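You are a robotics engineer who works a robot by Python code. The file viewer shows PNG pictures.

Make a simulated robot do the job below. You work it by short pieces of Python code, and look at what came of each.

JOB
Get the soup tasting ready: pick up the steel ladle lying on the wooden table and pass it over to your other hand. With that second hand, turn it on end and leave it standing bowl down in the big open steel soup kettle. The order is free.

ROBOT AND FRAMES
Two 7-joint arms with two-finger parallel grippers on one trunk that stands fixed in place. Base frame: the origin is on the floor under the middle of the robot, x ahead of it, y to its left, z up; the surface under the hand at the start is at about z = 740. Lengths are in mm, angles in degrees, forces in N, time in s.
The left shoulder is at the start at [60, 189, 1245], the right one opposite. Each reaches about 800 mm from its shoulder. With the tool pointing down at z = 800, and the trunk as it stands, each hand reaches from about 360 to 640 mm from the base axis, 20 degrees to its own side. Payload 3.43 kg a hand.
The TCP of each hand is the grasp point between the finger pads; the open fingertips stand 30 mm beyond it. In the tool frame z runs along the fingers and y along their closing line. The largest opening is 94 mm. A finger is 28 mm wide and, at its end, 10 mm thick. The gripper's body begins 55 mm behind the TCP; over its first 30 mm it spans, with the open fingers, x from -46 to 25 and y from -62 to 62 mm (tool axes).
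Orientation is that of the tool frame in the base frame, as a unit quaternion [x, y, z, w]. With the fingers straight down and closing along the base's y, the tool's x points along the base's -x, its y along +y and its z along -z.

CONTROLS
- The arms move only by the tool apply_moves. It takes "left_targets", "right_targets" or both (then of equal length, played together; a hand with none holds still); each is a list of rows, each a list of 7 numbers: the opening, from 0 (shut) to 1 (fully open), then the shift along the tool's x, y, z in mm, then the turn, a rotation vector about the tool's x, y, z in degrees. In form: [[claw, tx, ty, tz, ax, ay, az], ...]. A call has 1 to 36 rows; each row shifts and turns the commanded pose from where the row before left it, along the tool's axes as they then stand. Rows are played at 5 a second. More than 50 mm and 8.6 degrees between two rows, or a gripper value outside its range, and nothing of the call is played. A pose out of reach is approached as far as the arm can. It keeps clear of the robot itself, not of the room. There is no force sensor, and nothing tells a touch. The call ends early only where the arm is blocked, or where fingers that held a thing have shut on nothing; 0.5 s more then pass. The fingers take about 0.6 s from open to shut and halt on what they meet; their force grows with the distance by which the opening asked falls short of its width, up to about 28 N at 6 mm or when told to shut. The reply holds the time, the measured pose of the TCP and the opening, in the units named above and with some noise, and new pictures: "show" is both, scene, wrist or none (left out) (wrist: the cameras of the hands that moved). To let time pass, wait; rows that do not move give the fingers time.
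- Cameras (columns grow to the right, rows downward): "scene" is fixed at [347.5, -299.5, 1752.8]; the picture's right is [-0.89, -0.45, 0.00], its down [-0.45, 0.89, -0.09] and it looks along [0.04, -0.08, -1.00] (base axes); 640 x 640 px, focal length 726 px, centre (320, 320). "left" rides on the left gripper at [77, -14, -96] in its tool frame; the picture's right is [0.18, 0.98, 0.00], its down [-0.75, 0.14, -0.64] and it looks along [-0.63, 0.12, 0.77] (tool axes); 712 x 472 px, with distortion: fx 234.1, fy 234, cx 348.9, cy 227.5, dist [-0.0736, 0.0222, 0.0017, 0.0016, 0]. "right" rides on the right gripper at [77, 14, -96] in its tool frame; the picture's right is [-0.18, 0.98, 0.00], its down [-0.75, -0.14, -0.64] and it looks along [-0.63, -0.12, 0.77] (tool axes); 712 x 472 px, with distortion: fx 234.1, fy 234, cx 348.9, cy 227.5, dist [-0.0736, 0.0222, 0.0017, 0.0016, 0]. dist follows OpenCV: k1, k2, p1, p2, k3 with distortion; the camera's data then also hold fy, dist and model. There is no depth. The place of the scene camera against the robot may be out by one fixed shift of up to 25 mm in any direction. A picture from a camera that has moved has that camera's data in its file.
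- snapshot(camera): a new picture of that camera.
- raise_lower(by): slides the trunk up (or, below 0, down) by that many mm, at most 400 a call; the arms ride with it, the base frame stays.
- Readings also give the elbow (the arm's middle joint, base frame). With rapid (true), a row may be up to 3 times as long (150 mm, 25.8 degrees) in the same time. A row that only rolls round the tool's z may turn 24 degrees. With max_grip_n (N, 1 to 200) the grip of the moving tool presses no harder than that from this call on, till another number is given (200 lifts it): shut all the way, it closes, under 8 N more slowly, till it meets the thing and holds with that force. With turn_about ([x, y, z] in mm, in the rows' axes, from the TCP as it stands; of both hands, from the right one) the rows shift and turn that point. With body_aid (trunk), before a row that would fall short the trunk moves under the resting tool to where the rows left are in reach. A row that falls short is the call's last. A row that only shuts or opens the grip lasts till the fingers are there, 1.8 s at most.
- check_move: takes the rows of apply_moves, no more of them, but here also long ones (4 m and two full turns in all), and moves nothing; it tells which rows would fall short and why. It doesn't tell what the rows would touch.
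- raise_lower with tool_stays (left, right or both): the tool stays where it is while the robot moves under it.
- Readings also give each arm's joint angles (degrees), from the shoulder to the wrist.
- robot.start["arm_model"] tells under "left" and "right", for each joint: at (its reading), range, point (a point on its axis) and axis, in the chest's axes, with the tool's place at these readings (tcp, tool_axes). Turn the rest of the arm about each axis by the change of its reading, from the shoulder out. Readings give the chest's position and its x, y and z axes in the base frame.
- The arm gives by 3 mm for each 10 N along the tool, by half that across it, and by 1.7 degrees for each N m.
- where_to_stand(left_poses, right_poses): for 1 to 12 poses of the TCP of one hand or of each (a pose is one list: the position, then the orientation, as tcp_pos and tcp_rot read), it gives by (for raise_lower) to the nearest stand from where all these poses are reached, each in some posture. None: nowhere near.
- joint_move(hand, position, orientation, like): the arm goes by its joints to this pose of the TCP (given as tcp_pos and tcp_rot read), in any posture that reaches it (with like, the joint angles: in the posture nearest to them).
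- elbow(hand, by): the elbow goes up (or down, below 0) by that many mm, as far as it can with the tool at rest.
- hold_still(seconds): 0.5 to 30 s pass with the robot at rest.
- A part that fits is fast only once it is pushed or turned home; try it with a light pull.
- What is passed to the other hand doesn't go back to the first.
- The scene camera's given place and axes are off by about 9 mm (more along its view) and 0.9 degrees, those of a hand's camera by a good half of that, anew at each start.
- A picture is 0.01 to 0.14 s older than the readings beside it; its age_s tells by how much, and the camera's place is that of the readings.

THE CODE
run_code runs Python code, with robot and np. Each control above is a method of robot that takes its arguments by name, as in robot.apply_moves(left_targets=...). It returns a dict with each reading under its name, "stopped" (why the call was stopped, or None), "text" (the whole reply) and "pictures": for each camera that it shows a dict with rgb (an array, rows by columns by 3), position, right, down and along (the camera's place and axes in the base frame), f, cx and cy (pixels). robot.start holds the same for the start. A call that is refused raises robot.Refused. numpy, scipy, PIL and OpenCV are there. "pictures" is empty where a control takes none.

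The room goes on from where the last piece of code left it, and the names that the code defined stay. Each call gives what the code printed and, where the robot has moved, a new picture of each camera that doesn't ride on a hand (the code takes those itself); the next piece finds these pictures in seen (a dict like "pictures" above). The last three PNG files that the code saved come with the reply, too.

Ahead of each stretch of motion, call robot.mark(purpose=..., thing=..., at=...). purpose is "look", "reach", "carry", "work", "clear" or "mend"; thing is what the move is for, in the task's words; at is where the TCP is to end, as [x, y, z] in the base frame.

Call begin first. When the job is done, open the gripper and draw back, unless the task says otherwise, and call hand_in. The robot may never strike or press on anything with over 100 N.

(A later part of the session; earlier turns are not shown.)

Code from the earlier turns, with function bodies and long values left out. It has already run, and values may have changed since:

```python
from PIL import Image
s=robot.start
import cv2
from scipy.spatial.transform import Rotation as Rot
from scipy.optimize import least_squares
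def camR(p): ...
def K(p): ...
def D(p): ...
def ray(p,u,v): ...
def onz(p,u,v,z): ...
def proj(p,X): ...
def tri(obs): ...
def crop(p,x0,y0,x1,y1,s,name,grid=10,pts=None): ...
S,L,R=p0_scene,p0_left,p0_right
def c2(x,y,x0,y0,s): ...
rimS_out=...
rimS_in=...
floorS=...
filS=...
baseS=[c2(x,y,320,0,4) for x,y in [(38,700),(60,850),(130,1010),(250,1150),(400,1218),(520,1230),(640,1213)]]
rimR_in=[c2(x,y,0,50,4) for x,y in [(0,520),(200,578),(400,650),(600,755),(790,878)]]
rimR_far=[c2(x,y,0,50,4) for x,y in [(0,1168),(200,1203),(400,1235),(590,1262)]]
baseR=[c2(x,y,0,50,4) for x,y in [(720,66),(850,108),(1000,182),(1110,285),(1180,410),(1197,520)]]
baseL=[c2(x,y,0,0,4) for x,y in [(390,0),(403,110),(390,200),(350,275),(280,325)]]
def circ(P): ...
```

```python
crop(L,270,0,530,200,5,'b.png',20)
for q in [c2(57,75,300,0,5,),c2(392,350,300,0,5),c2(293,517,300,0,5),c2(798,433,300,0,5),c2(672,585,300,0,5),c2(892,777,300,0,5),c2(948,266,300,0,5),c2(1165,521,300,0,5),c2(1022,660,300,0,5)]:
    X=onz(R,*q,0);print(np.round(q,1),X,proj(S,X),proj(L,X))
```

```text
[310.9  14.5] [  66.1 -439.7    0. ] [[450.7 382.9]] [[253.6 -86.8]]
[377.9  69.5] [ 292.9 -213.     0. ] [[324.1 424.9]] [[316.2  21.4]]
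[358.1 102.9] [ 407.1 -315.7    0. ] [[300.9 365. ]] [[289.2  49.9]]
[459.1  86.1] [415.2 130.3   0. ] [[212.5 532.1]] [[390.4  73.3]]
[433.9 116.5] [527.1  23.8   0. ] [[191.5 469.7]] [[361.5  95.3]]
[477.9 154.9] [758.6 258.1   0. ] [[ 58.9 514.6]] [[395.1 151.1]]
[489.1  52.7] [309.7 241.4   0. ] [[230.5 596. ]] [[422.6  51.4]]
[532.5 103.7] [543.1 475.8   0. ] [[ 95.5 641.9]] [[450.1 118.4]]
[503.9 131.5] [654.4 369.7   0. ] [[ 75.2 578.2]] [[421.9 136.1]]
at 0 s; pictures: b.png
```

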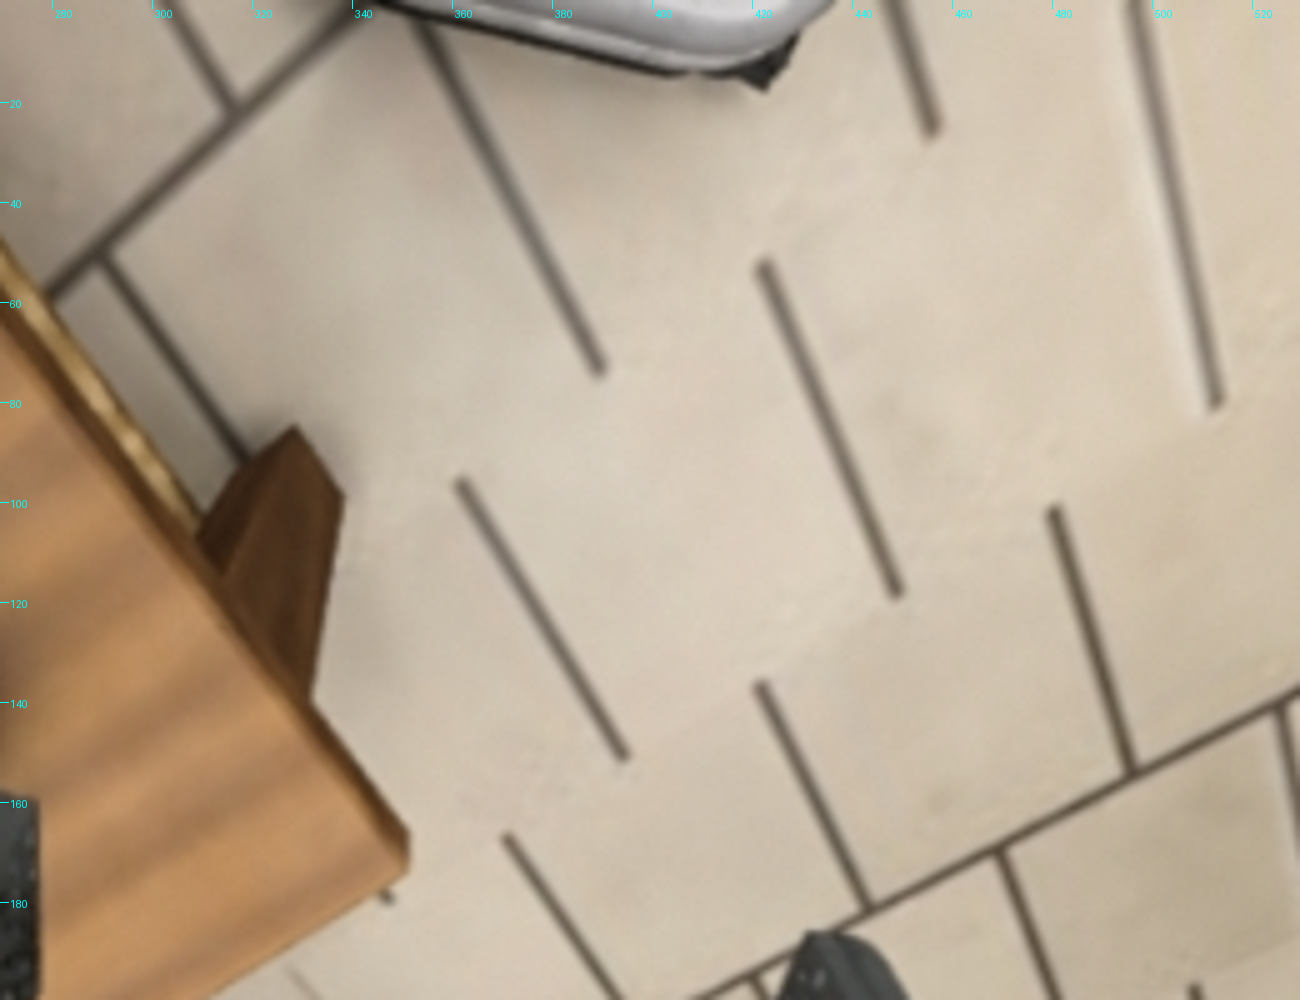

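```python
cS=lambda x,y:c2(x,y,0,400,4); cR=lambda x,y:c2(x,y,300,0,5); cL=lambda x,y:c2(x,y,270,0,5)
feat=[ # (z kind, obs)
('f',{'S':cS(1303,72),'R':cR(392,350),'L':cL(234,116)}),
('f',{'R':cR(293,517),'L':cL(101,255)}),
('f',{'S':cS(852,492),'R':cR(798,433),'L':cL(601,375)}),
('f',{'S':cS(772,241),'R':cR(672,585),'L':cL(459,481)}),
('f',{'S':cS(233,416),'R':cR(892,777),'L':cL(626,760)}),
('f',{'S':cS(930,745),'R':cR(948,266),'L':cL(762,261)}),
('f',{'R':cR(1165,521),'L':cL(898,598)}),
('f',{'S':cS(306,675),'R':cR(1022,660),'L':cL(759,682)}),
('t',{'S':cS(368,325),'L':cL(409,870)}),
('t',{'S':c2(436,610,160,0,7),'L':c2(420,703,0,0,4)}),
('t',{'S':c2(737,505,160,0,7),'L':c2(281,612,0,0,4)}),
('x',{'S':c2(405,483,160,0,7),'L':c2(328,748,0,0,4)}),
('x',{'S':c2(712,388,160,0,7),'L':c2(170,653,0,0,4)}),
('x',{'S':(222,164),'L':(135.5,162.5),'R':(312,267)}),
('x',{'S':(531.3,290.3),'R':(132.5,160.3)}),
('x',{'S':(363.7,490.3),'R':cR(555,128)}),
('x',{'S':cS(1245,747),'R':cR(928,65)}),
]
def adj(p,v):
    q=dict(p);M=Rot.from_rotvec(np.radians(v[3:])).as_matrix()@camR(p)
    q['position']=p['position']+v[:3];q['right'],q['down'],q['along']=M.T;return q
base={'S':S,'L':L,'R':R}
X0=[tri([(base[c],*uv) for c,uv in o.items()])[0] for k,o in feat]
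def res(x):
    cams={c:adj(base[c],x[6*i:6*i+6]) for i,c in enumerate('SLR')};zt=x[18];P=x[19:].reshape(-1,3)
    r=list(x[:3]/12)+list(x[3:6]/.55)+list(x[6:9]/3)+list(x[9:12]/.3)+list(x[12:15]/3)+list(x[15:18]/.3)+[(zt-740)/6]
    for (k,o),X in zip(feat,P):
        for c,uv in o.items(): r+=list((proj(cams[c],X)[0]-uv)/.6)
        if k=='f': r.append(X[2]/.5)
        if k=='t': r.append((X[2]-zt)/1.5)
    return np.array(r)
sol=least_squares(res,np.r_[np.zeros(18),740,np.ravel(X0)])
x=sol.x;np.set_printoptions(precision=2);print(x[:18].reshape(3,6),x[18],sol.cost);print(x[19:].reshape(-1,3))
cov=np.linalg.inv(sol.jac.T@sol.jac);print(np.sqrt(np.diag(cov))[:19])
adjS=x[:6].copy();Sa,La,Ra=[adj(base[c],x[6*i:6*i+6]) for i,c in enumerate('SLR')]
np.set_printoptions(precision=1)
print('root',tri([(Sa,197,346),(Ra,405.5,223.5)]))
print('floor',circ([onz(Sa,*q,748) for q in floorS])[:2])
print('baseS',circ([onz(Sa,*q,745) for q in baseS])[:2])
print('baseRL',circ([onz(Ra,*q,745) for q in baseR]+[onz(La,*q,745) for q in baseL])[:2])
for z in (1020,1025,1030,1035,1040):
    c,r,_=circ([onz(Sa,*q,z) for q in rimS_in])
    print(z,'out',circ([onz(Sa,*q,z) for q in rimS_out])[:2],'in',c,r,'R',np.array([np.linalg.norm(onz(Ra,*q,z)[:2]-c) for q in rimR_in+rimR_far]))
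print('bowl sides',onz(Sa,156.5,347,782),onz(Sa,220.5,354.5,782),'bottom',onz(Sa,186,380,782))
```

```text
[[14.16  7.02 -9.36  0.39  0.52  0.37]
 [ 1.22 -1.78  2.64 -0.01  0.01  0.06]
 [-2.11  1.34 -1.83 -0.14 -0.27 -0.08]] 739.8334811770388 11.253095839140181
[[ 296.76 -212.86    0.  ]
 [ 410.44 -316.63   -0.01]
 [ 420.45  127.93   -0.01]
 [ 530.78   20.73   -0.  ]
 [ 765.01  255.48   -0.02]
 [ 312.36  236.71    0.02]
 [ 547.48  472.27    0.  ]
 [ 656.4   366.56    0.01]
 [ 568.14  -24.76  739.72]
 [ 667.72 -593.76  739.65]
 [ 622.58 -641.6   740.12]
 [ 667.69 -597.01  794.4 ]
 [ 622.65 -640.48  796.07]
 [ 611.39 -491.86  755.82]
 [ 205.5  -469.34 1006.22]
 [ 171.32 -130.07  265.3 ]
 [ 179.3    87.45  255.74]]
[3.75 4.1  5.08 0.21 0.21 0.22 2.45 2.58 2.29 0.19 0.2  0.21 2.46 2.59
 2.31 0.2  0.21 0.21 3.71]
root (array([ 526.3, -250.8,  737.8]), [array([-0.4,  1.2]), array([-0.7,  0.2])])
floor (array([ 312. , -627.3]), np.float64(124.5))
baseS (array([ 314.4, -610.3]), np.float64(167.9))
baseRL (array([ 313.1, -608.7]), np.float64(165.1))
1020 out (array([ 315.5, -618.5]), np.float64(175.5)) in [ 315.5 -616.7] 159.7 R [136.1 134.5 135.4 135.9 141.8 219.7 218.3 213.  211.9]
1025 out (array([ 315.8, -616.3]), np.float64(174.3)) in [ 315.8 -614.5] 158.6 R [140.7 139.9 141.2 141.6 146.4 200.5 198.9 194.1 194.5]
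1030 out (array([ 316.1, -614. ]), np.float64(173.1)) in [ 316.1 -612.2] 157.5 R [145.4 145.3 147.  147.3 151.1 181.4 179.4 175.3 177.3]
1035 out (array([ 316.4, -611.8]), np.float64(171.9)) in [ 316.5 -610. ] 156.4 R [150.4 150.8 152.8 153.1 155.9 162.3 160.  156.6 160.4]
1040 out (array([ 316.8, -609.5]), np.float64(170.7)) in [ 316.8 -607.8] 155.3 R [155.5 156.4 158.6 158.9 160.9 143.3 140.6 137.9 143.9]
bowl sides [ 566.3 -228.5  782. ] [ 486.5 -258.4  782. ] bottom [ 511.3 -207.9  782. ]
at 0 s; pictures: none, as the robot has not moved
```

```python
def unit(v): v=np.array(v,float);return v/np.linalg.norm(v)
def frame(z,x):
    z=unit(z);x=np.array(x,float);x=unit(x-z*(x@z));return np.stack([x,np.cross(z,x),z],1)
def pose(p,M): return [float(a) for a in p]+[float(a) for a in Rot.from_matrix(M).as_quat()]
UP=np.array([0,0,1.])
AM=s['arm_model']
def fk(h,q,chest=np.array([2.3,-.5,1245.6])):
    m=AM[h];Rm=np.eye(3);t=np.zeros(3);pts=[]
    for i in range(7):
        p=np.array(m['point'][i]);pts.append(Rm@p+t+chest)
        Ri=Rot.from_rotvec(unit(m['axis'][i])*np.radians(q[i]-m['at'][i])).as_matrix()
        t=t+Rm@(p-Ri@p);Rm=Rm@Ri
    return Rm@np.array(m['tcp'])+t+chest,Rm@np.array(m['tool_axes']).T,np.array(pts)
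print(fk('left',[0,90,0,2,0,0,0]))
KC=np.array([316,-610,0.]);SL=np.array([61,189.5,0]);e=unit(KC-SL)
for tilt in (35,40,45,55,70,90):
  for dist in (700,715,730,750):
    z=e*np.sin(np.radians(tilt))-UP*np.cos(np.radians(tilt))
    g=SL+e*dist+UP*1020
    out=[]
    for sg in (1,-1):
        r=robot.where_to_stand(left_poses=[pose(g-15*z,frame(z,sg*UP))]);out.append(r.get('by'))
    print(tilt,dist,round(dist-220*np.sin(np.radians(tilt))),out)
print(r['text'])
```

```text
(array([ 855. ,  189.7, 1229.9]), array([[-0., -0.,  1.],
       [-0.,  1.,  0.],
       [-1., -0., -0.]]), array([[  61.1,  189.6, 1145.9],
       [  61. ,  189.7, 1245.9],
       [ 219.7,  189.7, 1245.9],
       [ 378.6,  189.6, 1211.5],
       [ 466.2,  189.7, 1243.2],
       [ 650.1,  189.7, 1236.9],
       [ 720.1,  189.7, 1234.4]]))
35 700 574 [None, None]
35 715 589 [None, None]
35 730 604 [None, None]
35 750 624 [None, None]
40 700 559 [None, None]
40 715 574 [None, None]
40 730 589 [None, None]
40 750 609 [None, None]
45 700 544 [None, None]
45 715 559 [None, None]
45 730 574 [None, None]
45 750 594 [None, None]
55 700 520 [None, None]
55 715 535 [None, None]
55 730 550 [None, None]
55 750 570 [None, None]
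70 700 493 [None, None]
70 715 508 [None, None]
70 730 523 [None, None]
70 750 543 [None, None]
90 700 480 [None, None]
90 715 495 [None, None]
90 730 510 [None, None]
90 750 530 [None, None]
by: None
at 0 s; pictures: scene
```

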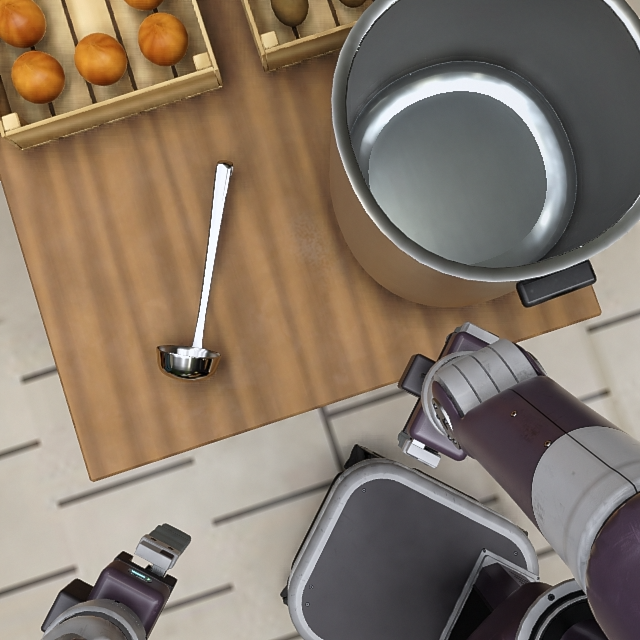

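```python
sd=lambda a:np.sin(np.radians(a));cd=lambda a:np.cos(np.radians(a))
rp=pose([0,-600,1000],frame(-UP,[0,1,0]))
print(robot.where_to_stand(right_poses=[rp])['text'])
for az in (-40,-50,-60,-65,-72):
  ee=np.array([cd(az),sd(az),0])
  for tilt,dist in ((45,715),(70,730)):
    z=ee*sd(tilt)-UP*cd(tilt);g=SL+ee*dist+UP*1020
    print(az,tilt,[robot.where_to_stand(left_poses=[pose(g-15*z,frame(z,sg*UP))]).get('by') for sg in(1,-1)],[robot.where_to_stand(left_poses=[pose(g-15*z,frame(z,sg*UP))],right_poses=[rp]).get('by') for sg in(1,-1)])
ee=np.array([cd(-42),sd(-42),0])
for d in (540,560,570,580,585,590,595):
    print(d,robot.where_to_stand(left_poses=[pose(SL+ee*d+UP*790,frame(-UP,[-.333,.943,0]))]).get('by'))
def cur(r,h): return np.array(r[h+'_tcp_pos'],float),Rot.from_quat(r[h+'_tcp_rot']).as_matrix()
def row(a,b,claw): return [float(claw)]+[float(v) for v in a[1].T@(b[0]-a[0])]+[float(v) for v in Rot.from_matrix(a[1].T@b[1]).as_rotvec(degrees=True)]
z=e*sd(60)-UP*cd(60);g=SL+e*715+UP*1100
print(robot.check_move(left_targets=[[1,0,0,0,0,0,0],row(cur(s,'left'),(g,frame(z,-UP)),1)],right_targets=[row(cur(s,'right'),(np.array([0,-600,1100.]),frame(-UP,[0,1,0])),1),[1,0,0,0,0,0,0]])['text'])
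```

```text
by: 0.0
-40 45 [None, 0.0] [None, 0.0]
-40 70 [-100.0, -100.0] [-100.0, -100.0]
-50 45 [None, 0.0] [None, 0.0]
-50 70 [-100.0, -100.0] [-100.0, -100.0]
-60 45 [None, 0.0] [None, 0.0]
-60 70 [-100.0, -100.0] [-100.0, -100.0]
-65 45 [None, None] [None, None]
-65 70 [None, None] [None, None]
-72 45 [None, None] [None, None]
-72 70 [None, None] [None, None]
540 -200.0
560 None
570 None
580 None
585 None
590 None
595 None
every row is in reach
at 0 s; pictures: scene
```

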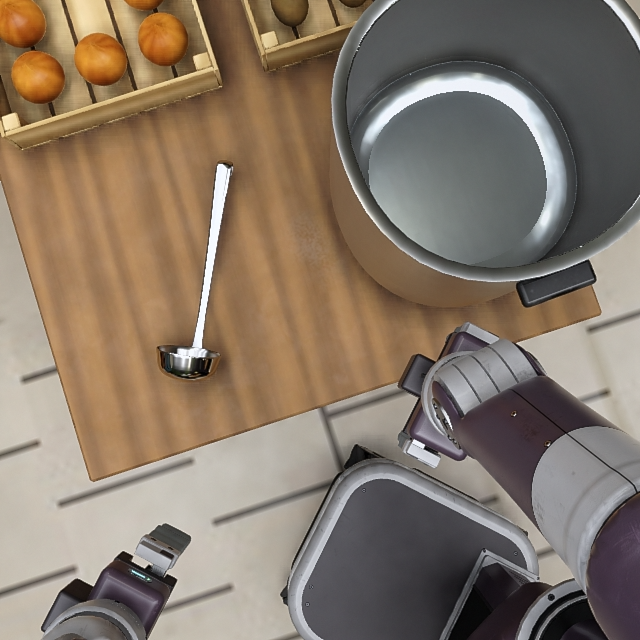

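```python
Z=[1,0,0,0,0,0,0]
rr=row(cur(s,'right'),(np.array([0,-600,1100.]),frame(-UP,[0,1,0])),1)
for tilt,dist in ((35,715),(40,720),(45,730),(50,740),(60,750)):
  for zz in (1020,1100):
    z=e*sd(tilt)-UP*cd(tilt);g=SL+e*dist+UP*zz
    print(tilt,dist,zz,robot.check_move(left_targets=[Z,row(cur(s,'left'),(g-15*z,frame(z,-UP)),1)],right_targets=[rr,Z])['text'])
root=np.array([526,-251,742.]);end=np.array([611.4,-491.9,756]);u=unit((root-end)*[1,1,0]);print(u)
bc=np.array([526.4,-243.4,782])+u*6
for tilt in (10,15,20,25,30,40,50,60):
    z=-u*sd(tilt)-UP*cd(tilt)
    print(tilt,robot.where_to_stand(left_poses=[pose(bc,frame(z,u))]).get('by'),robot.check_move(left_targets=[row(cur(s,'left'),(bc,frame(z,u)),1)])['text'])
```

```text
35 715 1020 left hand would fall short: row 2 (row 2: the arm would meet the other arm; short by 14.0 mm and 2.0 degrees; no clear posture reaches the last pose from here; with body_aid the robot looks for a place from which the rows are in reach)
35 715 1100 every row is in reach
40 720 1020 left hand would fall short: row 2 (row 2: the arm would meet the other arm; short by 13.0 mm and 2.0 degrees; no clear posture reaches the last pose from here; with body_aid the robot looks for a place from which the rows are in reach)
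40 720 1100 every row is in reach
45 730 1020 left hand would fall short: row 2 (row 2: the arm would meet the other arm; short by 15.0 mm and 3.0 degrees; no clear posture reaches the last pose from here; with body_aid the robot looks for a place from which the rows are in reach)
45 730 1100 every row is in reach
50 740 1020 left hand would fall short: row 2 (row 2: the arm would meet the other arm; short by 16.0 mm and 3.0 degrees; no clear posture reaches the last pose from here; with body_aid the robot looks for a place from which the rows are in reach)
50 740 1100 every row is in reach
60 750 1020 left hand would fall short: row 2 (row 2: the arm would meet the other arm; short by 19.0 mm and 4.0 degrees; no clear posture reaches the last pose from here; with body_aid the robot looks for a place from which the rows are in reach)
60 750 1100 every row is in reach
[-0.3  0.9 -0. ]
10 None left hand would fall short: row 1 (row 1: the arm would meet the robot's body; short by 78.0 mm and 14.0 degrees; no clear posture reaches the last pose from here; with body_aid the robot looks for a place from which the rows are in reach)
15 None left hand would fall short: row 1 (row 1: the arm is stretched; short by 63.0 mm and 11.0 degrees; the last pose is in reach with the trunk moved by -150.0 mm; with body_aid the robot looks for a place from which the rows are in reach)
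20 None left hand would fall short: row 1 (row 1: the arm is stretched; short by 47.0 mm and 9.0 degrees; the last pose is in reach with the trunk moved by -100.0 mm; with body_aid the robot looks for a place from which the rows are in reach)
25 -300.0 left hand would fall short: row 1 (row 1: the arm would meet the robot's body; short by 34.0 mm and 6.0 degrees; the last pose is in reach with the trunk moved by -100.0 mm; with body_aid the robot looks for a place from which the rows are in reach)
30 -300.0 left hand would fall short: row 1 (row 1: the arm would meet the robot's body; short by 25.0 mm and 5.0 degrees; the last pose is in reach with the trunk moved by -50.0 mm; with body_aid the robot looks for a place from which the rows are in reach)
40 -300.0 left hand would fall short: row 1 (row 1: the arm would meet the robot's body; short by 12.0 mm and 2.0 degrees; the last pose is in reach with the trunk moved by -150.0 mm; with body_aid the robot looks for a place from which the rows are in reach)
50 -300.0 left hand would fall short: row 1 (row 1: the arm is stretched; short by 10.0 mm and 2.0 degrees; the last pose is in reach with the trunk moved by -100.0 mm; with body_aid the robot looks for a place from which the rows are in reach)
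60 -300.0 left hand would fall short: row 1 (row 1: the arm would meet the robot's body; short by 17.0 mm and 4.0 degrees; the last pose is in reach with the trunk moved by -100.0 mm; with body_aid the robot looks for a place from which the rows are in reach)
at 0 s; pictures: scene
```

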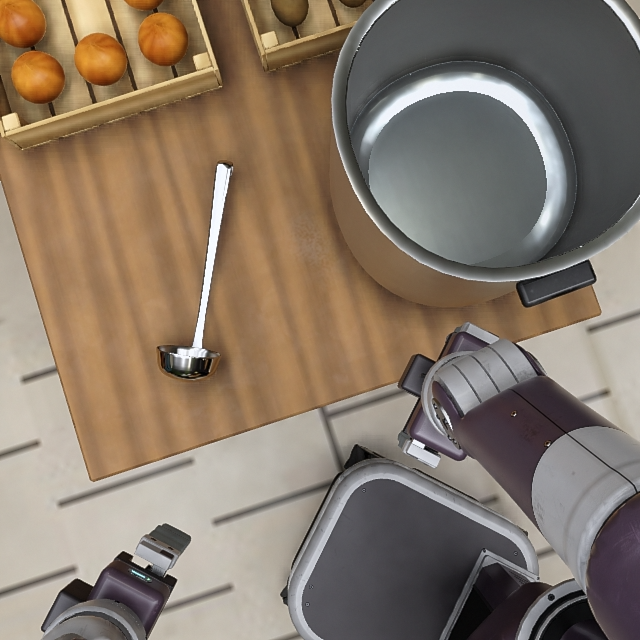

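```python
def fit4(P):
    P=np.array(P)[:,:2];c,r,_=circ(P)
    def f(x):
        d=P-x[:2];t=np.arctan2(d[:,1],d[:,0]);return np.linalg.norm(d,axis=1)-x[2]*(1+x[3]*np.cos(4*t)+x[4]*np.sin(4*t))
    so=least_squares(f,[*c,r,0,0]);return so.x*[1,1,1,100,100],np.abs(so.fun).max().round(1)
print('rim in',fit4([onz(Sa,*q,1035) for q in rimS_in]),'out',fit4([onz(Sa,*q,1035) for q in rimS_out]))
for z in (760,775,790,805,820):
    print(z,'floor',fit4([onz(Sa,*q,z) for q in floorS]),'fil',fit4([onz(Sa,*q,z) for q in filS]))
G=root-u*75;G[2]=771;MG=frame(-UP,u)
print(G,robot.check_move(right_targets=[row(cur(s,'right'),(G,MG),1)])['text'],robot.where_to_stand(right_poses=[pose(G,MG)])['text'])
def ik(h,P,M,q0,chest=np.array([2.3,-.5,1245.6]),w=.02):
    rg=np.array(AM[h]['range']);q0=np.clip(np.array(q0,float),rg[:,0]+.6,rg[:,1]-.6)
    def f(q):
        p,m,_=fk(h,q,chest);return np.r_[p-P,3*Rot.from_matrix(M.T@m).as_rotvec(degrees=True),w*(q-q0)]
    so=least_squares(f,q0,bounds=(rg[:,0]+.5,rg[:,1]-.5));return so.x,round(np.linalg.norm(so.fun[:6]),1)
print(ik('right',G,MG,s['right_joint angles']))
az=lambda a:np.array([cd(a),sd(a),0])
al=55
for beta in (-10,-20,-30):
  for PR in ([520,-60,1080],):
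    uu=az(beta);n=az(beta-90);PR=np.array(PR,float)
    MR=frame(-n,uu);zl=uu*cd(al)+n*sd(al);PL=PR-uu*160-n*8
    print(beta,'R',ik('right',PR+n*25,MR,[0,30,20,90,-70,-80,0]),ik('right',PR+n*25,MR,[0,30,20,90,70,-80,0]))
    for sg in (1,-1):
        print('  L',sg,[ik('left',PL-zl*12,frame(zl,sg*uu),[0,30,20,90,j5,-80,j7]) for j5,j7 in ((-70,-100),(-70,100))])
r_=az(85);T=67;zl=-UP*cd(T)-r_*sd(T)
for zz in (1345,1200,1068):
    PL=KC+r_*160+UP*zz
    for sg in (1,-1): print(zz,sg,[ik('left',PL-zl*12,frame(zl,-sg*UP),[-50,60,20,50,j5,-40,j7]) for j5,j7 in ((-70,-100),(-70,100))],robot.where_to_stand(left_poses=[pose(PL-zl*12,frame(zl,-sg*UP))])['text'])
```

```text
rim in (array([ 316.1, -610.1,  156.3,    1.6,    0.2]), np.float64(1.0)) out (array([ 316.1, -611.3,  171.5,    1.3,    0.4]), np.float64(1.0))
760 floor (array([ 312.3, -622.9,  122.9,    1.9,    0.4]), np.float64(0.7)) fil (array([ 310.7, -630.5,  159.6,    1.7,    0.4]), np.float64(1.4))
775 floor (array([ 313.1, -617.8,  121. ,    1.9,    0.4]), np.float64(0.7)) fil (array([ 311.5, -625.4,  157.2,    1.7,    0.4]), np.float64(1.4))
790 floor (array([ 313.8, -612.8,  119.1,    1.9,    0.4]), np.float64(0.6)) fil (array([ 312.3, -620.2,  154.7,    1.7,    0.4]), np.float64(1.4))
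805 floor (array([ 314.6, -607.8,  117.3,    1.9,    0.4]), np.float64(0.6)) fil (array([ 313. , -615.1,  152.3,    1.7,    0.4]), np.float64(1.4))
820 floor (array([ 315.3, -602.7,  115.4,    1.9,    0.4]), np.float64(0.6)) fil (array([ 313.8, -609.9,  149.9,    1.7,    0.4]), np.float64(1.3))
[ 551.1 -321.7  771. ] every row is in reach by: -200.0
(array([15.3, 97. ,  6.1, 36. ,  0.1, 40.9, 55.2]), np.float64(0.1))
-10 R (array([ 13.2,  55. ,  31. ,  70.6, -92.9, -91.3, -66.5]), np.float64(0.0)) (array([ 13.2,  54.8,  31.4,  70.2, -92.9, -91.3, -66.4]), np.float64(0.0))
  L 1 [(array([  -4.6,   39.3,   45.7,  112.9,  -61.5,  -98.7, -105.7]), np.float64(0.0)), (array([ -4.6,  10.7,  85.1,  85.7, -60.4, -90.7, -91.3]), np.float64(0.0))]
  L -1 [(array([ -14.2,  -17.5,   94.5,   54.9, -115.2,  -48.8, -171.5]), np.float64(167.9)), (array([ -4.7,  37.1,  49. , 110.7, -61.4, -98.1,  75.3]), np.float64(0.0))]
-20 R (array([ 13. ,  48.4,  37.5,  77.5, -83.3, -88.1, -73.4]), np.float64(0.0)) (array([ 13. ,  48.7,  36.8,  78.1, -83.3, -88.1, -73.6]), np.float64(0.0))
  L 1 [(array([  5. ,  41.9,  39.9, 108. , -80.1, -91.6, -99.6]), np.float64(0.0)), (array([  5. ,  15.2,  81.7,  77.5, -80.1, -89. , -84.4]), np.float64(0.0))]
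  L -1 [(array([  -7.6,  -17.5,   94.5,   52.6, -119.2,  -58.8, -171.5]), np.float64(168.5)), (array([  5. ,  39.9,  43.1, 105.9, -80.1, -91.5,  81.2]), np.float64(0.0))]
-30 R (array([ 11.7,  42.7,  43.3,  83.7, -72. , -86.8, -80.1]), np.float64(0.0)) (array([ 11.7,  43.3,  42. ,  84.6, -71.9, -86.9, -80.4]), np.float64(0.0))
  L 1 [(array([  9.9,  46. ,  33.6, 100.6, -94.9, -89.9, -90.2]), np.float64(0.0)), (array([  9.9,  25. ,  71.4,  71.9, -94.9, -90.9, -78.2]), np.float64(0.0))]
  L -1 [(array([   3.6,   24.4,   94.5,    2.5, -113.8,  -95.4, -171.5]), np.float64(161.1)), (array([  9.9,  44.5,  36.3,  98.8, -95. , -90. ,  90.4]), np.float64(0.0))]
1345 1 [(array([ -57. ,   48.2,   -4.2,   55.9, -114.6,  -38.6,  103.4]), np.float64(0.1)), (array([ -57. ,   44.2,    5.1,   49.7, -115.8,  -39. ,  104.9]), np.float64(0.0))] by: 100.0
1345 -1 [(array([ -57. ,   44.9,    3.4,   50.9, -115.5,  -38.9,  -75.4]), np.float64(0.0)), (array([-57. ,  38.3,  22.5,  34.1,  59.9,  40.9, 110.5]), np.float64(0.0))] by: 100.0
1200 1 [(array([-57. ,  54.2,   1.3,  67. , -84. , -34.7,  65.8]), np.float64(0.1)), (array([-57. ,  45.6,  21.7,  52.1, -88.6, -34.5,  71.4]), np.float64(0.0))] by: 0.0
1200 -1 [(array([ -57. ,   47.1,   17.7,   55.4,  -87.4,  -34.5, -110.1]), np.float64(0.0)), (array([-67.2,  55. , -12.1,  87.9,  -8.6, -18.7, 171.5]), np.float64(72.6))] by: 0.0
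1068 1 [(array([-57. ,  67.9,   5.5,  61.3, -67.7, -37.7,  45.7]), np.float64(0.1)), (array([-57. ,  58.4,  31. ,  39.8, -74.7, -36. ,  54.4]), np.float64(0.0))] by: -100.0
1068 -1 [(array([ -57. ,   59.8,   26.1,   44.7,  -72.8,  -36.4, -128. ]), np.float64(0.0)), (array([-65.1,  71.5, -12.2,  86. , -15.4, -34.6, 171.5]), np.float64(66.2))] by: -100.0
at 0 s; pictures: scene
```

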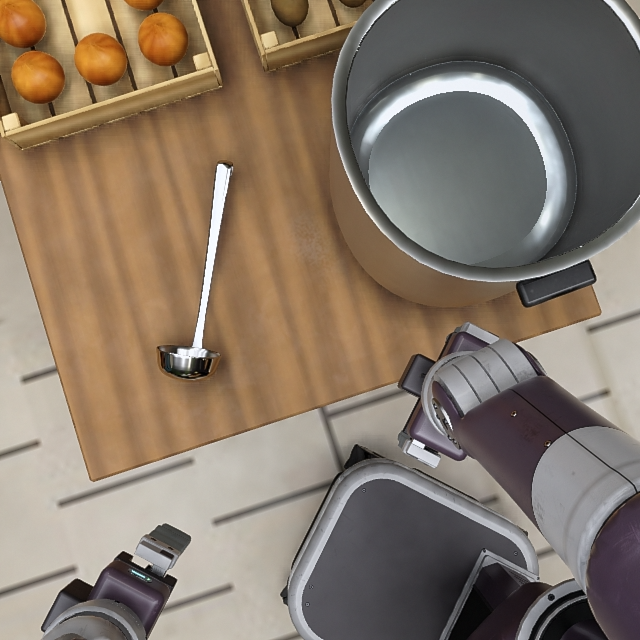

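```python
from scipy.spatial.transform import Slerp
from scipy.special import comb
CMD={h:cur(s,h) for h in('left','right')};CL={'left':1.,'right':1.}
def bez(P,t):
    n=len(P)-1;return sum(comb(n,i)*(1-t)**(n-i)*t**i*np.array(P[i],float) for i in range(n+1))
def ss(t,a=0,b=1):
    t=np.clip((t-a)/(b-a),0,1);return t*t*(3-2*t)
def sl(A,B,t): return A@Rot.from_rotvec(Rot.from_matrix(A.T@B).as_rotvec()*t).as_matrix()
def rows(h,path):
    a=CMD[h];out=[]
    for p,M,c in path: out.append(row(a,(p,M),c));a=(p,M)
    return out
def info(rw):
    a=np.array(rw);return len(a),np.linalg.norm(a[:,1:4],axis=1).max().round(1),np.linalg.norm(a[:,4:],axis=1).max().round(1)
def chk(**P):
    kw={h+'_targets':rows(h,p) for h,p in P.items()};print({k:info(v) for k,v in kw.items()},robot.check_move(**kw)['text'])
def go(show='wrist',extra={},**P):
    global last
    kw={h+'_targets':rows(h,p) for h,p in P.items()}
    r=robot.apply_moves(show=show,**kw,**extra);last=r
    for h,p in P.items():
        CMD[h]=(p[-1][0],p[-1][1]);CL[h]=p[-1][2];m=cur(r,h)
        print(h,m[0],'err',m[0]-CMD[h][0],Rot.from_matrix(m[1]@CMD[h][1].T).as_rotvec(degrees=True),'w',r[h+'_gripper_width'],r[h+'_joint angles'])
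    print('stopped',r['stopped'],'t',r['time_s'],'chest',r['chest position'])
    return r
def save(p,name,k=2):
    im=Image.fromarray(p['rgb']);im.resize((im.width*k,im.height*k),Image.LANCZOS).save(name)
p0,M0=CMD['right'];P1=np.array([525,-322,870.])
N=14
path=[(bez([p0,[400,-300,1060],[490,-315,980],P1],ss(i/N)),sl(M0,MG,ss(i/N)),1-.52*ss(i/N)) for i in range(1,N+1)]
chk(right=path)
robot.mark(purpose='reach',thing='steel ladle',at=[float(v) for v in G])
r=go(right=path);R1=r['pictures']['right'];r1=r;save(R1,'a.png')
```

```text
{'right_targets': (14, np.float64(36.4), np.float64(7.5))} every row is in reach
right [ 524.8 -320.4  870.9] err [-0.2  1.6  0.9] [-0.2 -0.   0.1] w 44.8 [15.7, 62.0, 30.1, 52.9, -0.3, 34.7, 55.1]
stopped None t 3.3 chest [2.6, -1.0, 1245.3]
at 3 s; pictures: scene, a.png
```

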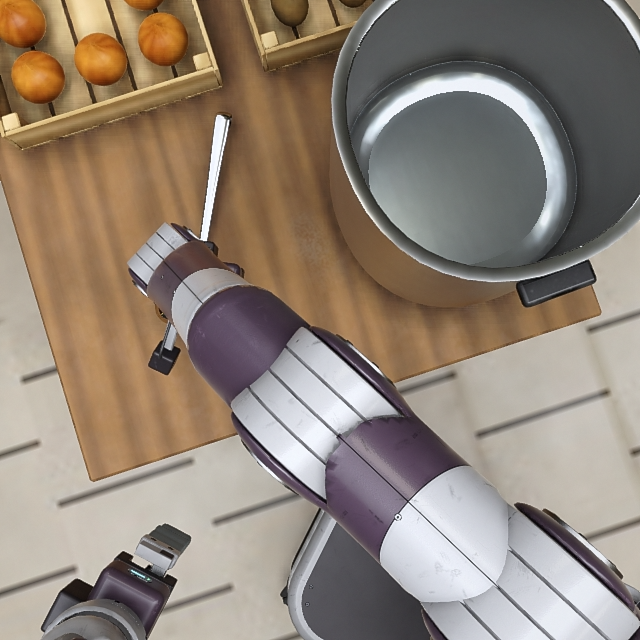

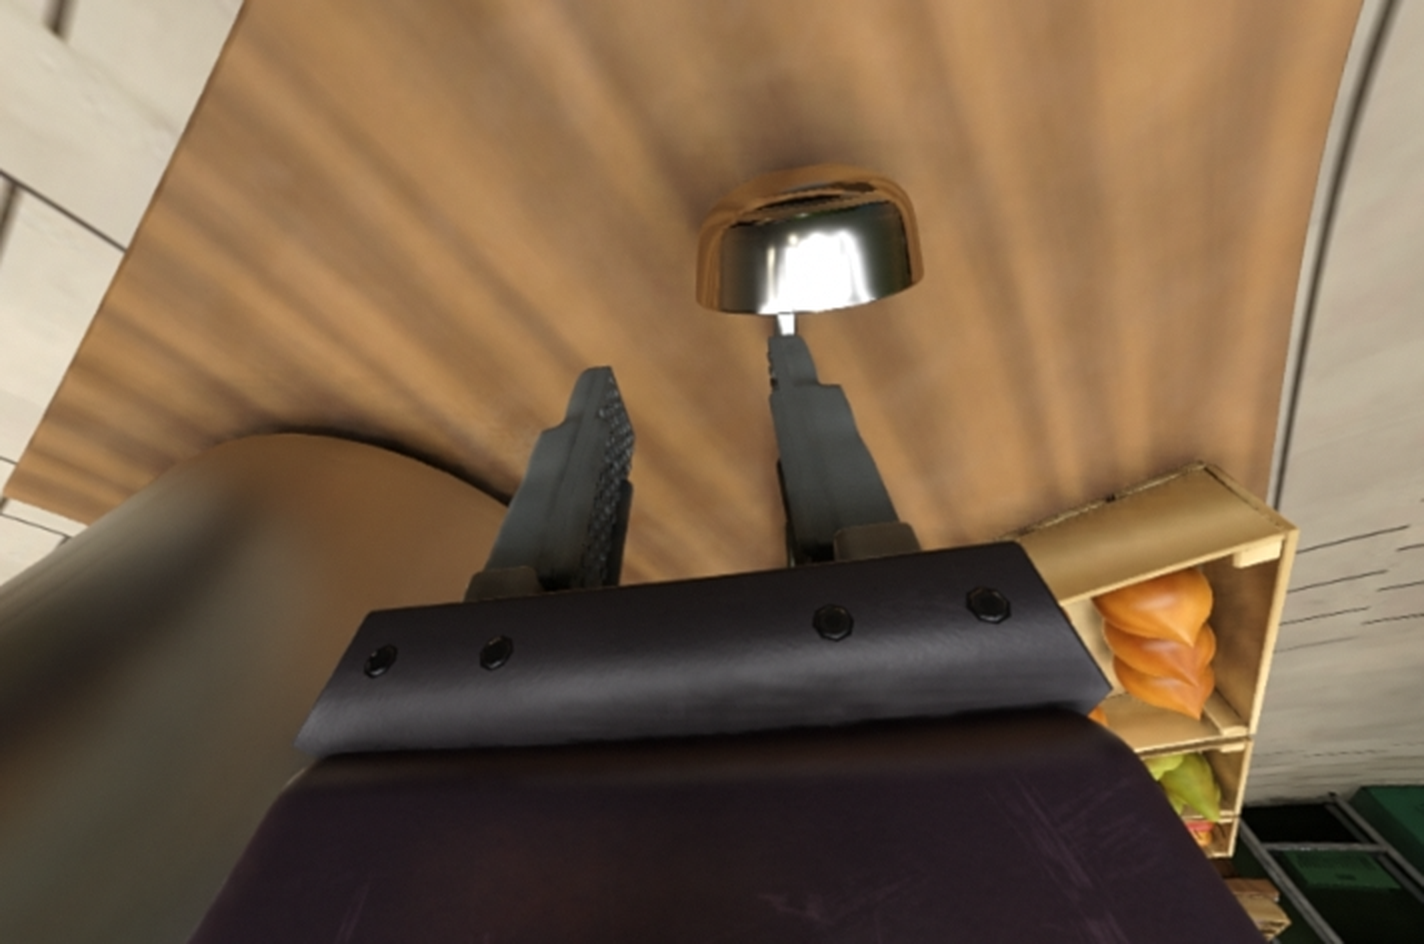

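```python
def adjH(p,h):
    # carry the start's fitted mount offset along with the hand
    b,a={'left':(L,La),'right':(R,Ra)}[h];q=dict(p);Mb=camR(b);Mp=camR(p)
    q['position']=p['position']+Mp@Mb.T@(a['position']-b['position']);q['right'],q['down'],q['along']=(Mp@Mb.T@camR(a)).T;return q
def snap(c):
    p=robot.snapshot(camera=c)['pictures'][c];return adj(p,adjS) if c=='scene' else adjH(p,c)
S1=snap('scene');L1=snap('left');R1=snap('right')
crop(S1,120,90,280,390,4,'a.png',20)
crop(L1,40,80,300,220,5,'b.png',20)
print(proj(R1,[root,end,[566.3,-228.5,782],[486.5,-258.4,782]]))
crop(R1,270,60,490,300,5,'c.png',20)
```

```text
[[364.9  55.8]
 [391.2 273.2]
 [439.7  30.2]
 [306.8  62.4]]
at 4 s; pictures: a.png, b.png, c.png
```

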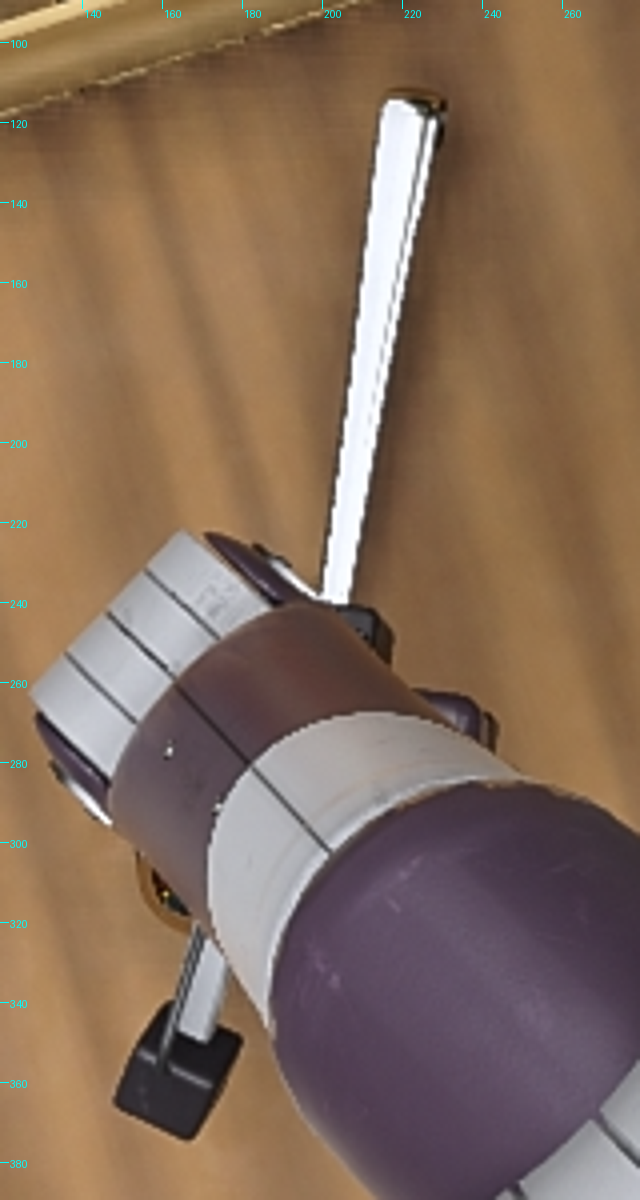

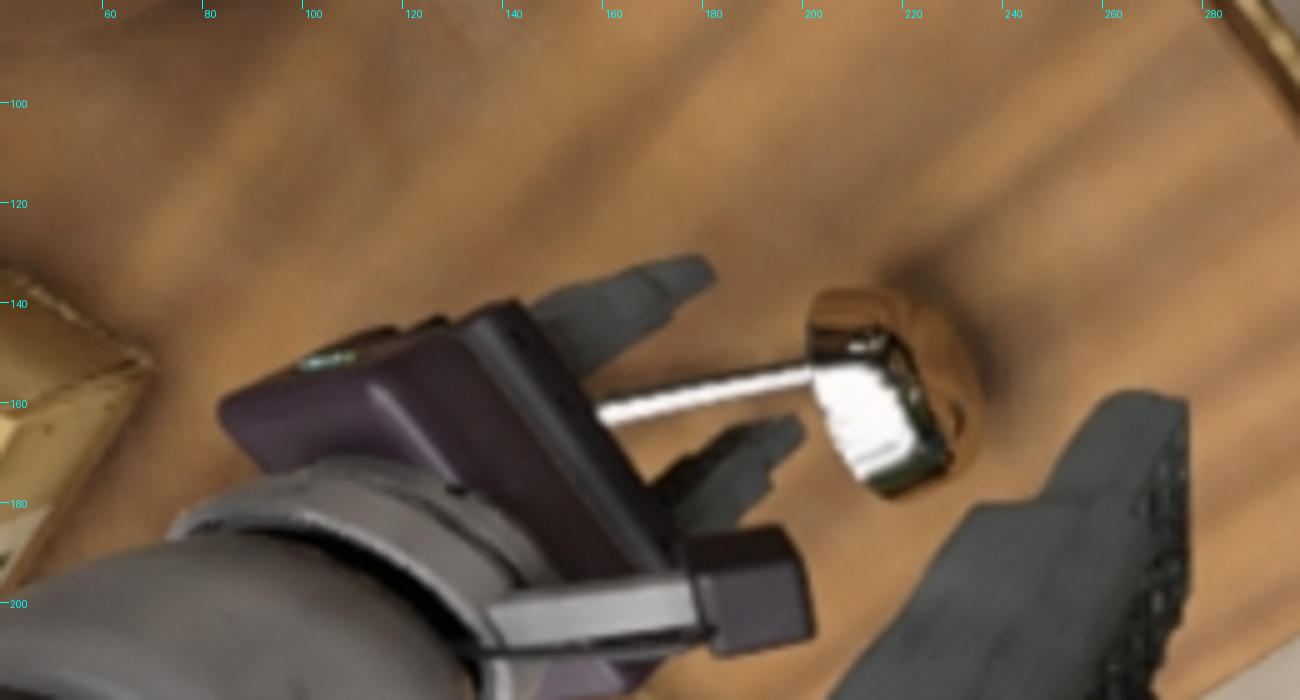

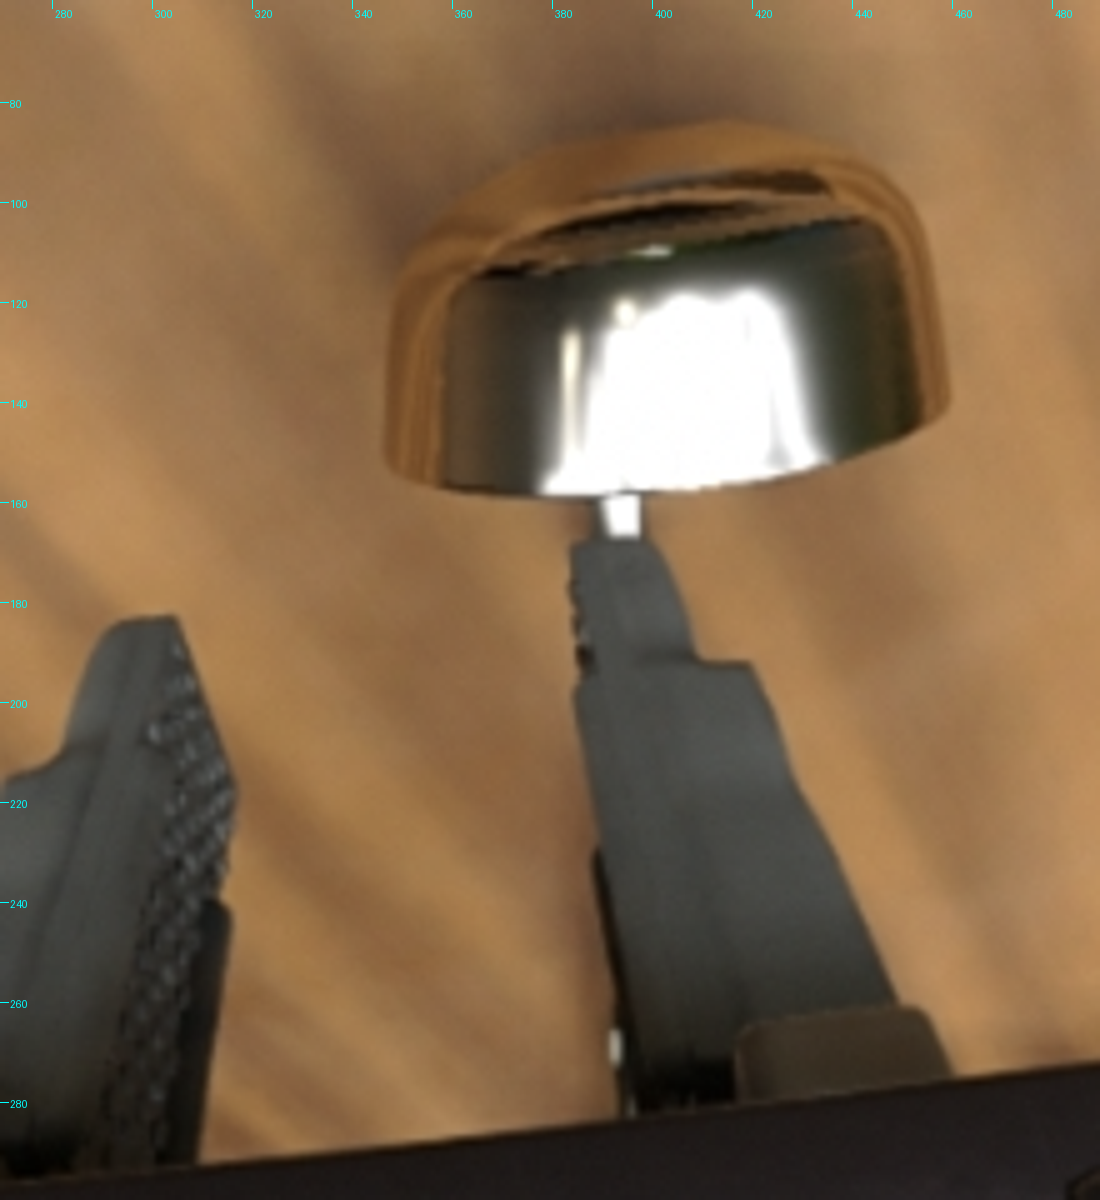

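```python
def centerline(p,v0,v1,u0,u1,step=10,th=215):
    out=[]
    for v in range(v0,v1,step):
        b=p['rgb'][v,u0:u1,2].astype(float);w=np.clip((b-110)/(245-110),0,1)
        if w.sum()>2: out.append((u0+(w*np.arange(len(w))).sum()/w.sum(),v,w.sum()))
    return out
end0=onz(Sa,222.5,163.5,756);end1=onz(S1,221,115,756);print(end0,end1,end1-end0)
c0=centerline(Sa,175,345,185,240,20);c1=centerline(S1,127,232,195,240,20)
A0=np.array([onz(Sa,a,b,756-(b-163)/183*13) for a,b,w in c0]);A1=np.array([onz(S1,a,b,756-(b-115)/183*13) for a,b,w in c1])
for A,c in ((A0,c0),(A1,c1)):
    print(np.c_[A,[w*1.37 for _,_,w in c]],np.degrees(np.arctan(np.polyfit(A[:,1],A[:,0],1)[0])))
print(onz(R1,393.5,162,744),onz(R1,346,150,790),onz(R1,459.5,140,790))
print(onz(L1,200,154,744),onz(L1,162,161.5,749))
root1=root+end1-end0
for s_ in (65,75):
  for t in (0,10,15):
    G=root1-u*s_;G[2]=741;z=-UP*cd(t)-u*sd(t)
    print(s_,t,G,robot.check_move(right_targets=[row(CMD['right'],(G-30*z,frame(z,u)),.48)])['text'],ik('right',G-30*z,frame(z,u),last['right_joint angles']))
for dz in (-50,-100,-150):
    G=root1-u*70;G[2]=771
    print(dz,robot.check_move(right_targets=[row(CMD['right'],(G-dz*UP,MG),.48)])['text'],ik('right',G-dz*UP,MG,last['right_joint angles']))
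```

```text
[ 610.5 -492.7  756. ] [ 644.3 -552.7  756. ] [ 33.9 -60.    0. ]
[[ 603.3 -478.4  755.1   18.5]
 [ 594.1 -451.9  753.7   16.3]
 [ 585.  -425.4  752.3   13.7]
 [ 575.7 -399.   750.9   11.5]
 [ 566.9 -372.5  749.5   11. ]
 [ 557.3 -346.3  748.     9.6]
 [ 548.5 -319.8  746.6    9. ]
 [ 539.9 -293.3  745.2    8.2]
 [ 530.9 -267.   743.8   11. ]] -18.93054573855741
[[ 637.7 -537.2  755.1   17.4]
 [ 628.6 -510.4  753.7   14.9]
 [ 619.1 -483.9  752.3   13.1]
 [ 610.4 -457.   750.9   12.3]
 [ 600.9 -430.6  749.5   10.7]
 [ 592.3 -403.8  748.     9.6]] -18.866660008516266
[ 571.8 -334.5  744. ] [ 520.5 -311.1  790. ] [ 604.1 -289.2  790. ]
[ 575.4 -350.9  744. ] [ 604.  -436.3  749. ]
65 0 [ 581.6 -372.2  741. ] right hand would fall short: row 1 (row 1: joint 6 at its end (1 is at the shoulder); short by 22.0 mm and 0.0 degrees; the last pose is in reach with the trunk moved by -100.0 mm; with body_aid the robot looks for a place from which the rows are in reach) (array([ 19.5, 116.6, -12.2,  19.7,   0. ,  52.6,  51. ]), np.float64(14.4))
65 10 [ 581.6 -372.2  741. ] every row is in reach (array([ 16. , 115.4,  -9.7,  20.1, -10.7,  48.8,  61.1]), np.float64(0.5))
65 15 [ 581.6 -372.2  741. ] every row is in reach (array([ 14.2, 103.5,   5.3,  23.9, -19.3,  40.5,  70.2]), np.float64(0.0))
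75 0 [ 584.9 -381.7  741. ] right hand would fall short: row 1 (row 1: joint 6 at its end (1 is at the shoulder); short by 29.0 mm and 0.0 degrees; the last pose is in reach with the trunk moved by -100.0 mm; with body_aid the robot looks for a place from which the rows are in reach) (array([ 20.3, 116.5, -12.3,  19.7,   0. ,  51.8,  50.2]), np.float64(18.4))
75 10 [ 584.9 -381.7  741. ] right hand would fall short: row 1 (row 1: the arm is stretched; short by 4.0 mm and 0.0 degrees; the last pose is in reach with the trunk moved by -150.0 mm; with body_aid the robot looks for a place from which the rows are in reach) (array([ 16.9, 117.2, -12. ,  19.7, -10.5,  48.8,  60. ]), np.float64(4.0))
75 15 [ 584.9 -381.7  741. ] every row is in reach (array([ 15.1, 109.2,  -1.5,  21.8, -18. ,  43.3,  67.7]), np.float64(0.1))
-50 right hand would fall short: row 1 (row 1: joint 6 at its end (1 is at the shoulder); short by 6.0 mm and 0.0 degrees; the last pose is in reach with the trunk moved by -50.0 mm; with body_aid the robot looks for a place from which the rows are in reach) (array([ 19.9, 107.1, -11.9,  29.3,   0. ,  54.5,  50.6]), np.float64(3.9))
-100 every row is in reach (array([19.9, 89. ,  4.6, 31.9,  0. , 54.5, 50.6]), np.float64(0.0))
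-150 every row is in reach (array([19.9, 77.2, 10. , 38.3,  0. , 54.5, 50.6]), np.float64(0.0))
at 4 s; pictures: scene
```

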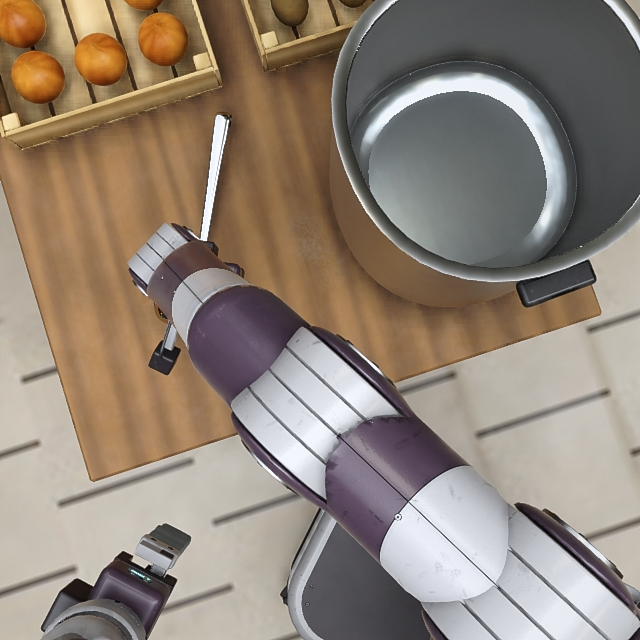

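```python
u=az(90+18.9);w_=np.cross(UP,u)  # w_ points to the robot
ref=np.array([592.3,-403.8,0]);root1=ref+u*((root1-ref)@u);root1[2]=742;print(root1,w_)
TIP=root1-u*56;TIP[2]=741.5
zt=unit(-UP-u*np.tan(np.radians(3.5)));MG=frame(zt,u);G=TIP-30*zt
print(G,robot.check_move(right_targets=[row(CMD['right'],(G+80*UP,MG),.48)])['text'],ik('right',G+80*UP,MG,last['right_joint angles']))
p0,M0=CMD['right'];P2=G+UP*100;N=4
path=[(p0+(P2-p0)*ss(i/N),sl(M0,MG,ss(i/N)),.48) for i in range(1,N+1)]
chk(right=path)
robot.mark(purpose='reach',thing='steel ladle',at=[float(v) for v in G])
r=go(right=path);R2=snap('right');r2=r;save(R2,'a.png');L2=snap('left')
print(proj(R2,[TIP+UP*4,end1]))
```

```text
[ 560.5 -310.8  742. ] [-0.9 -0.3  0. ]
[ 578.  -362.   771.4] every row is in reach (array([17.5, 84.4, 13.1, 33.5, -3.8, 47.1, 56.1]), np.float64(0.0))
{'right_targets': (4, np.float64(22.8), np.float64(1.2))} every row is in reach
right [ 578.2 -360.8  871. ] err [ 0.2  1.2 -0.4] [-0.3  0.   0.2] w 44.8 [17.2, 77.5, 17.3, 36.9, -4.2, 46.0, 56.6]
stopped None t 5.3 chest [2.7, -1.0, 1245.2]
[[347.2 138.1]
 [373.3 270.9]]
at 5 s; pictures: scene, a.png
```

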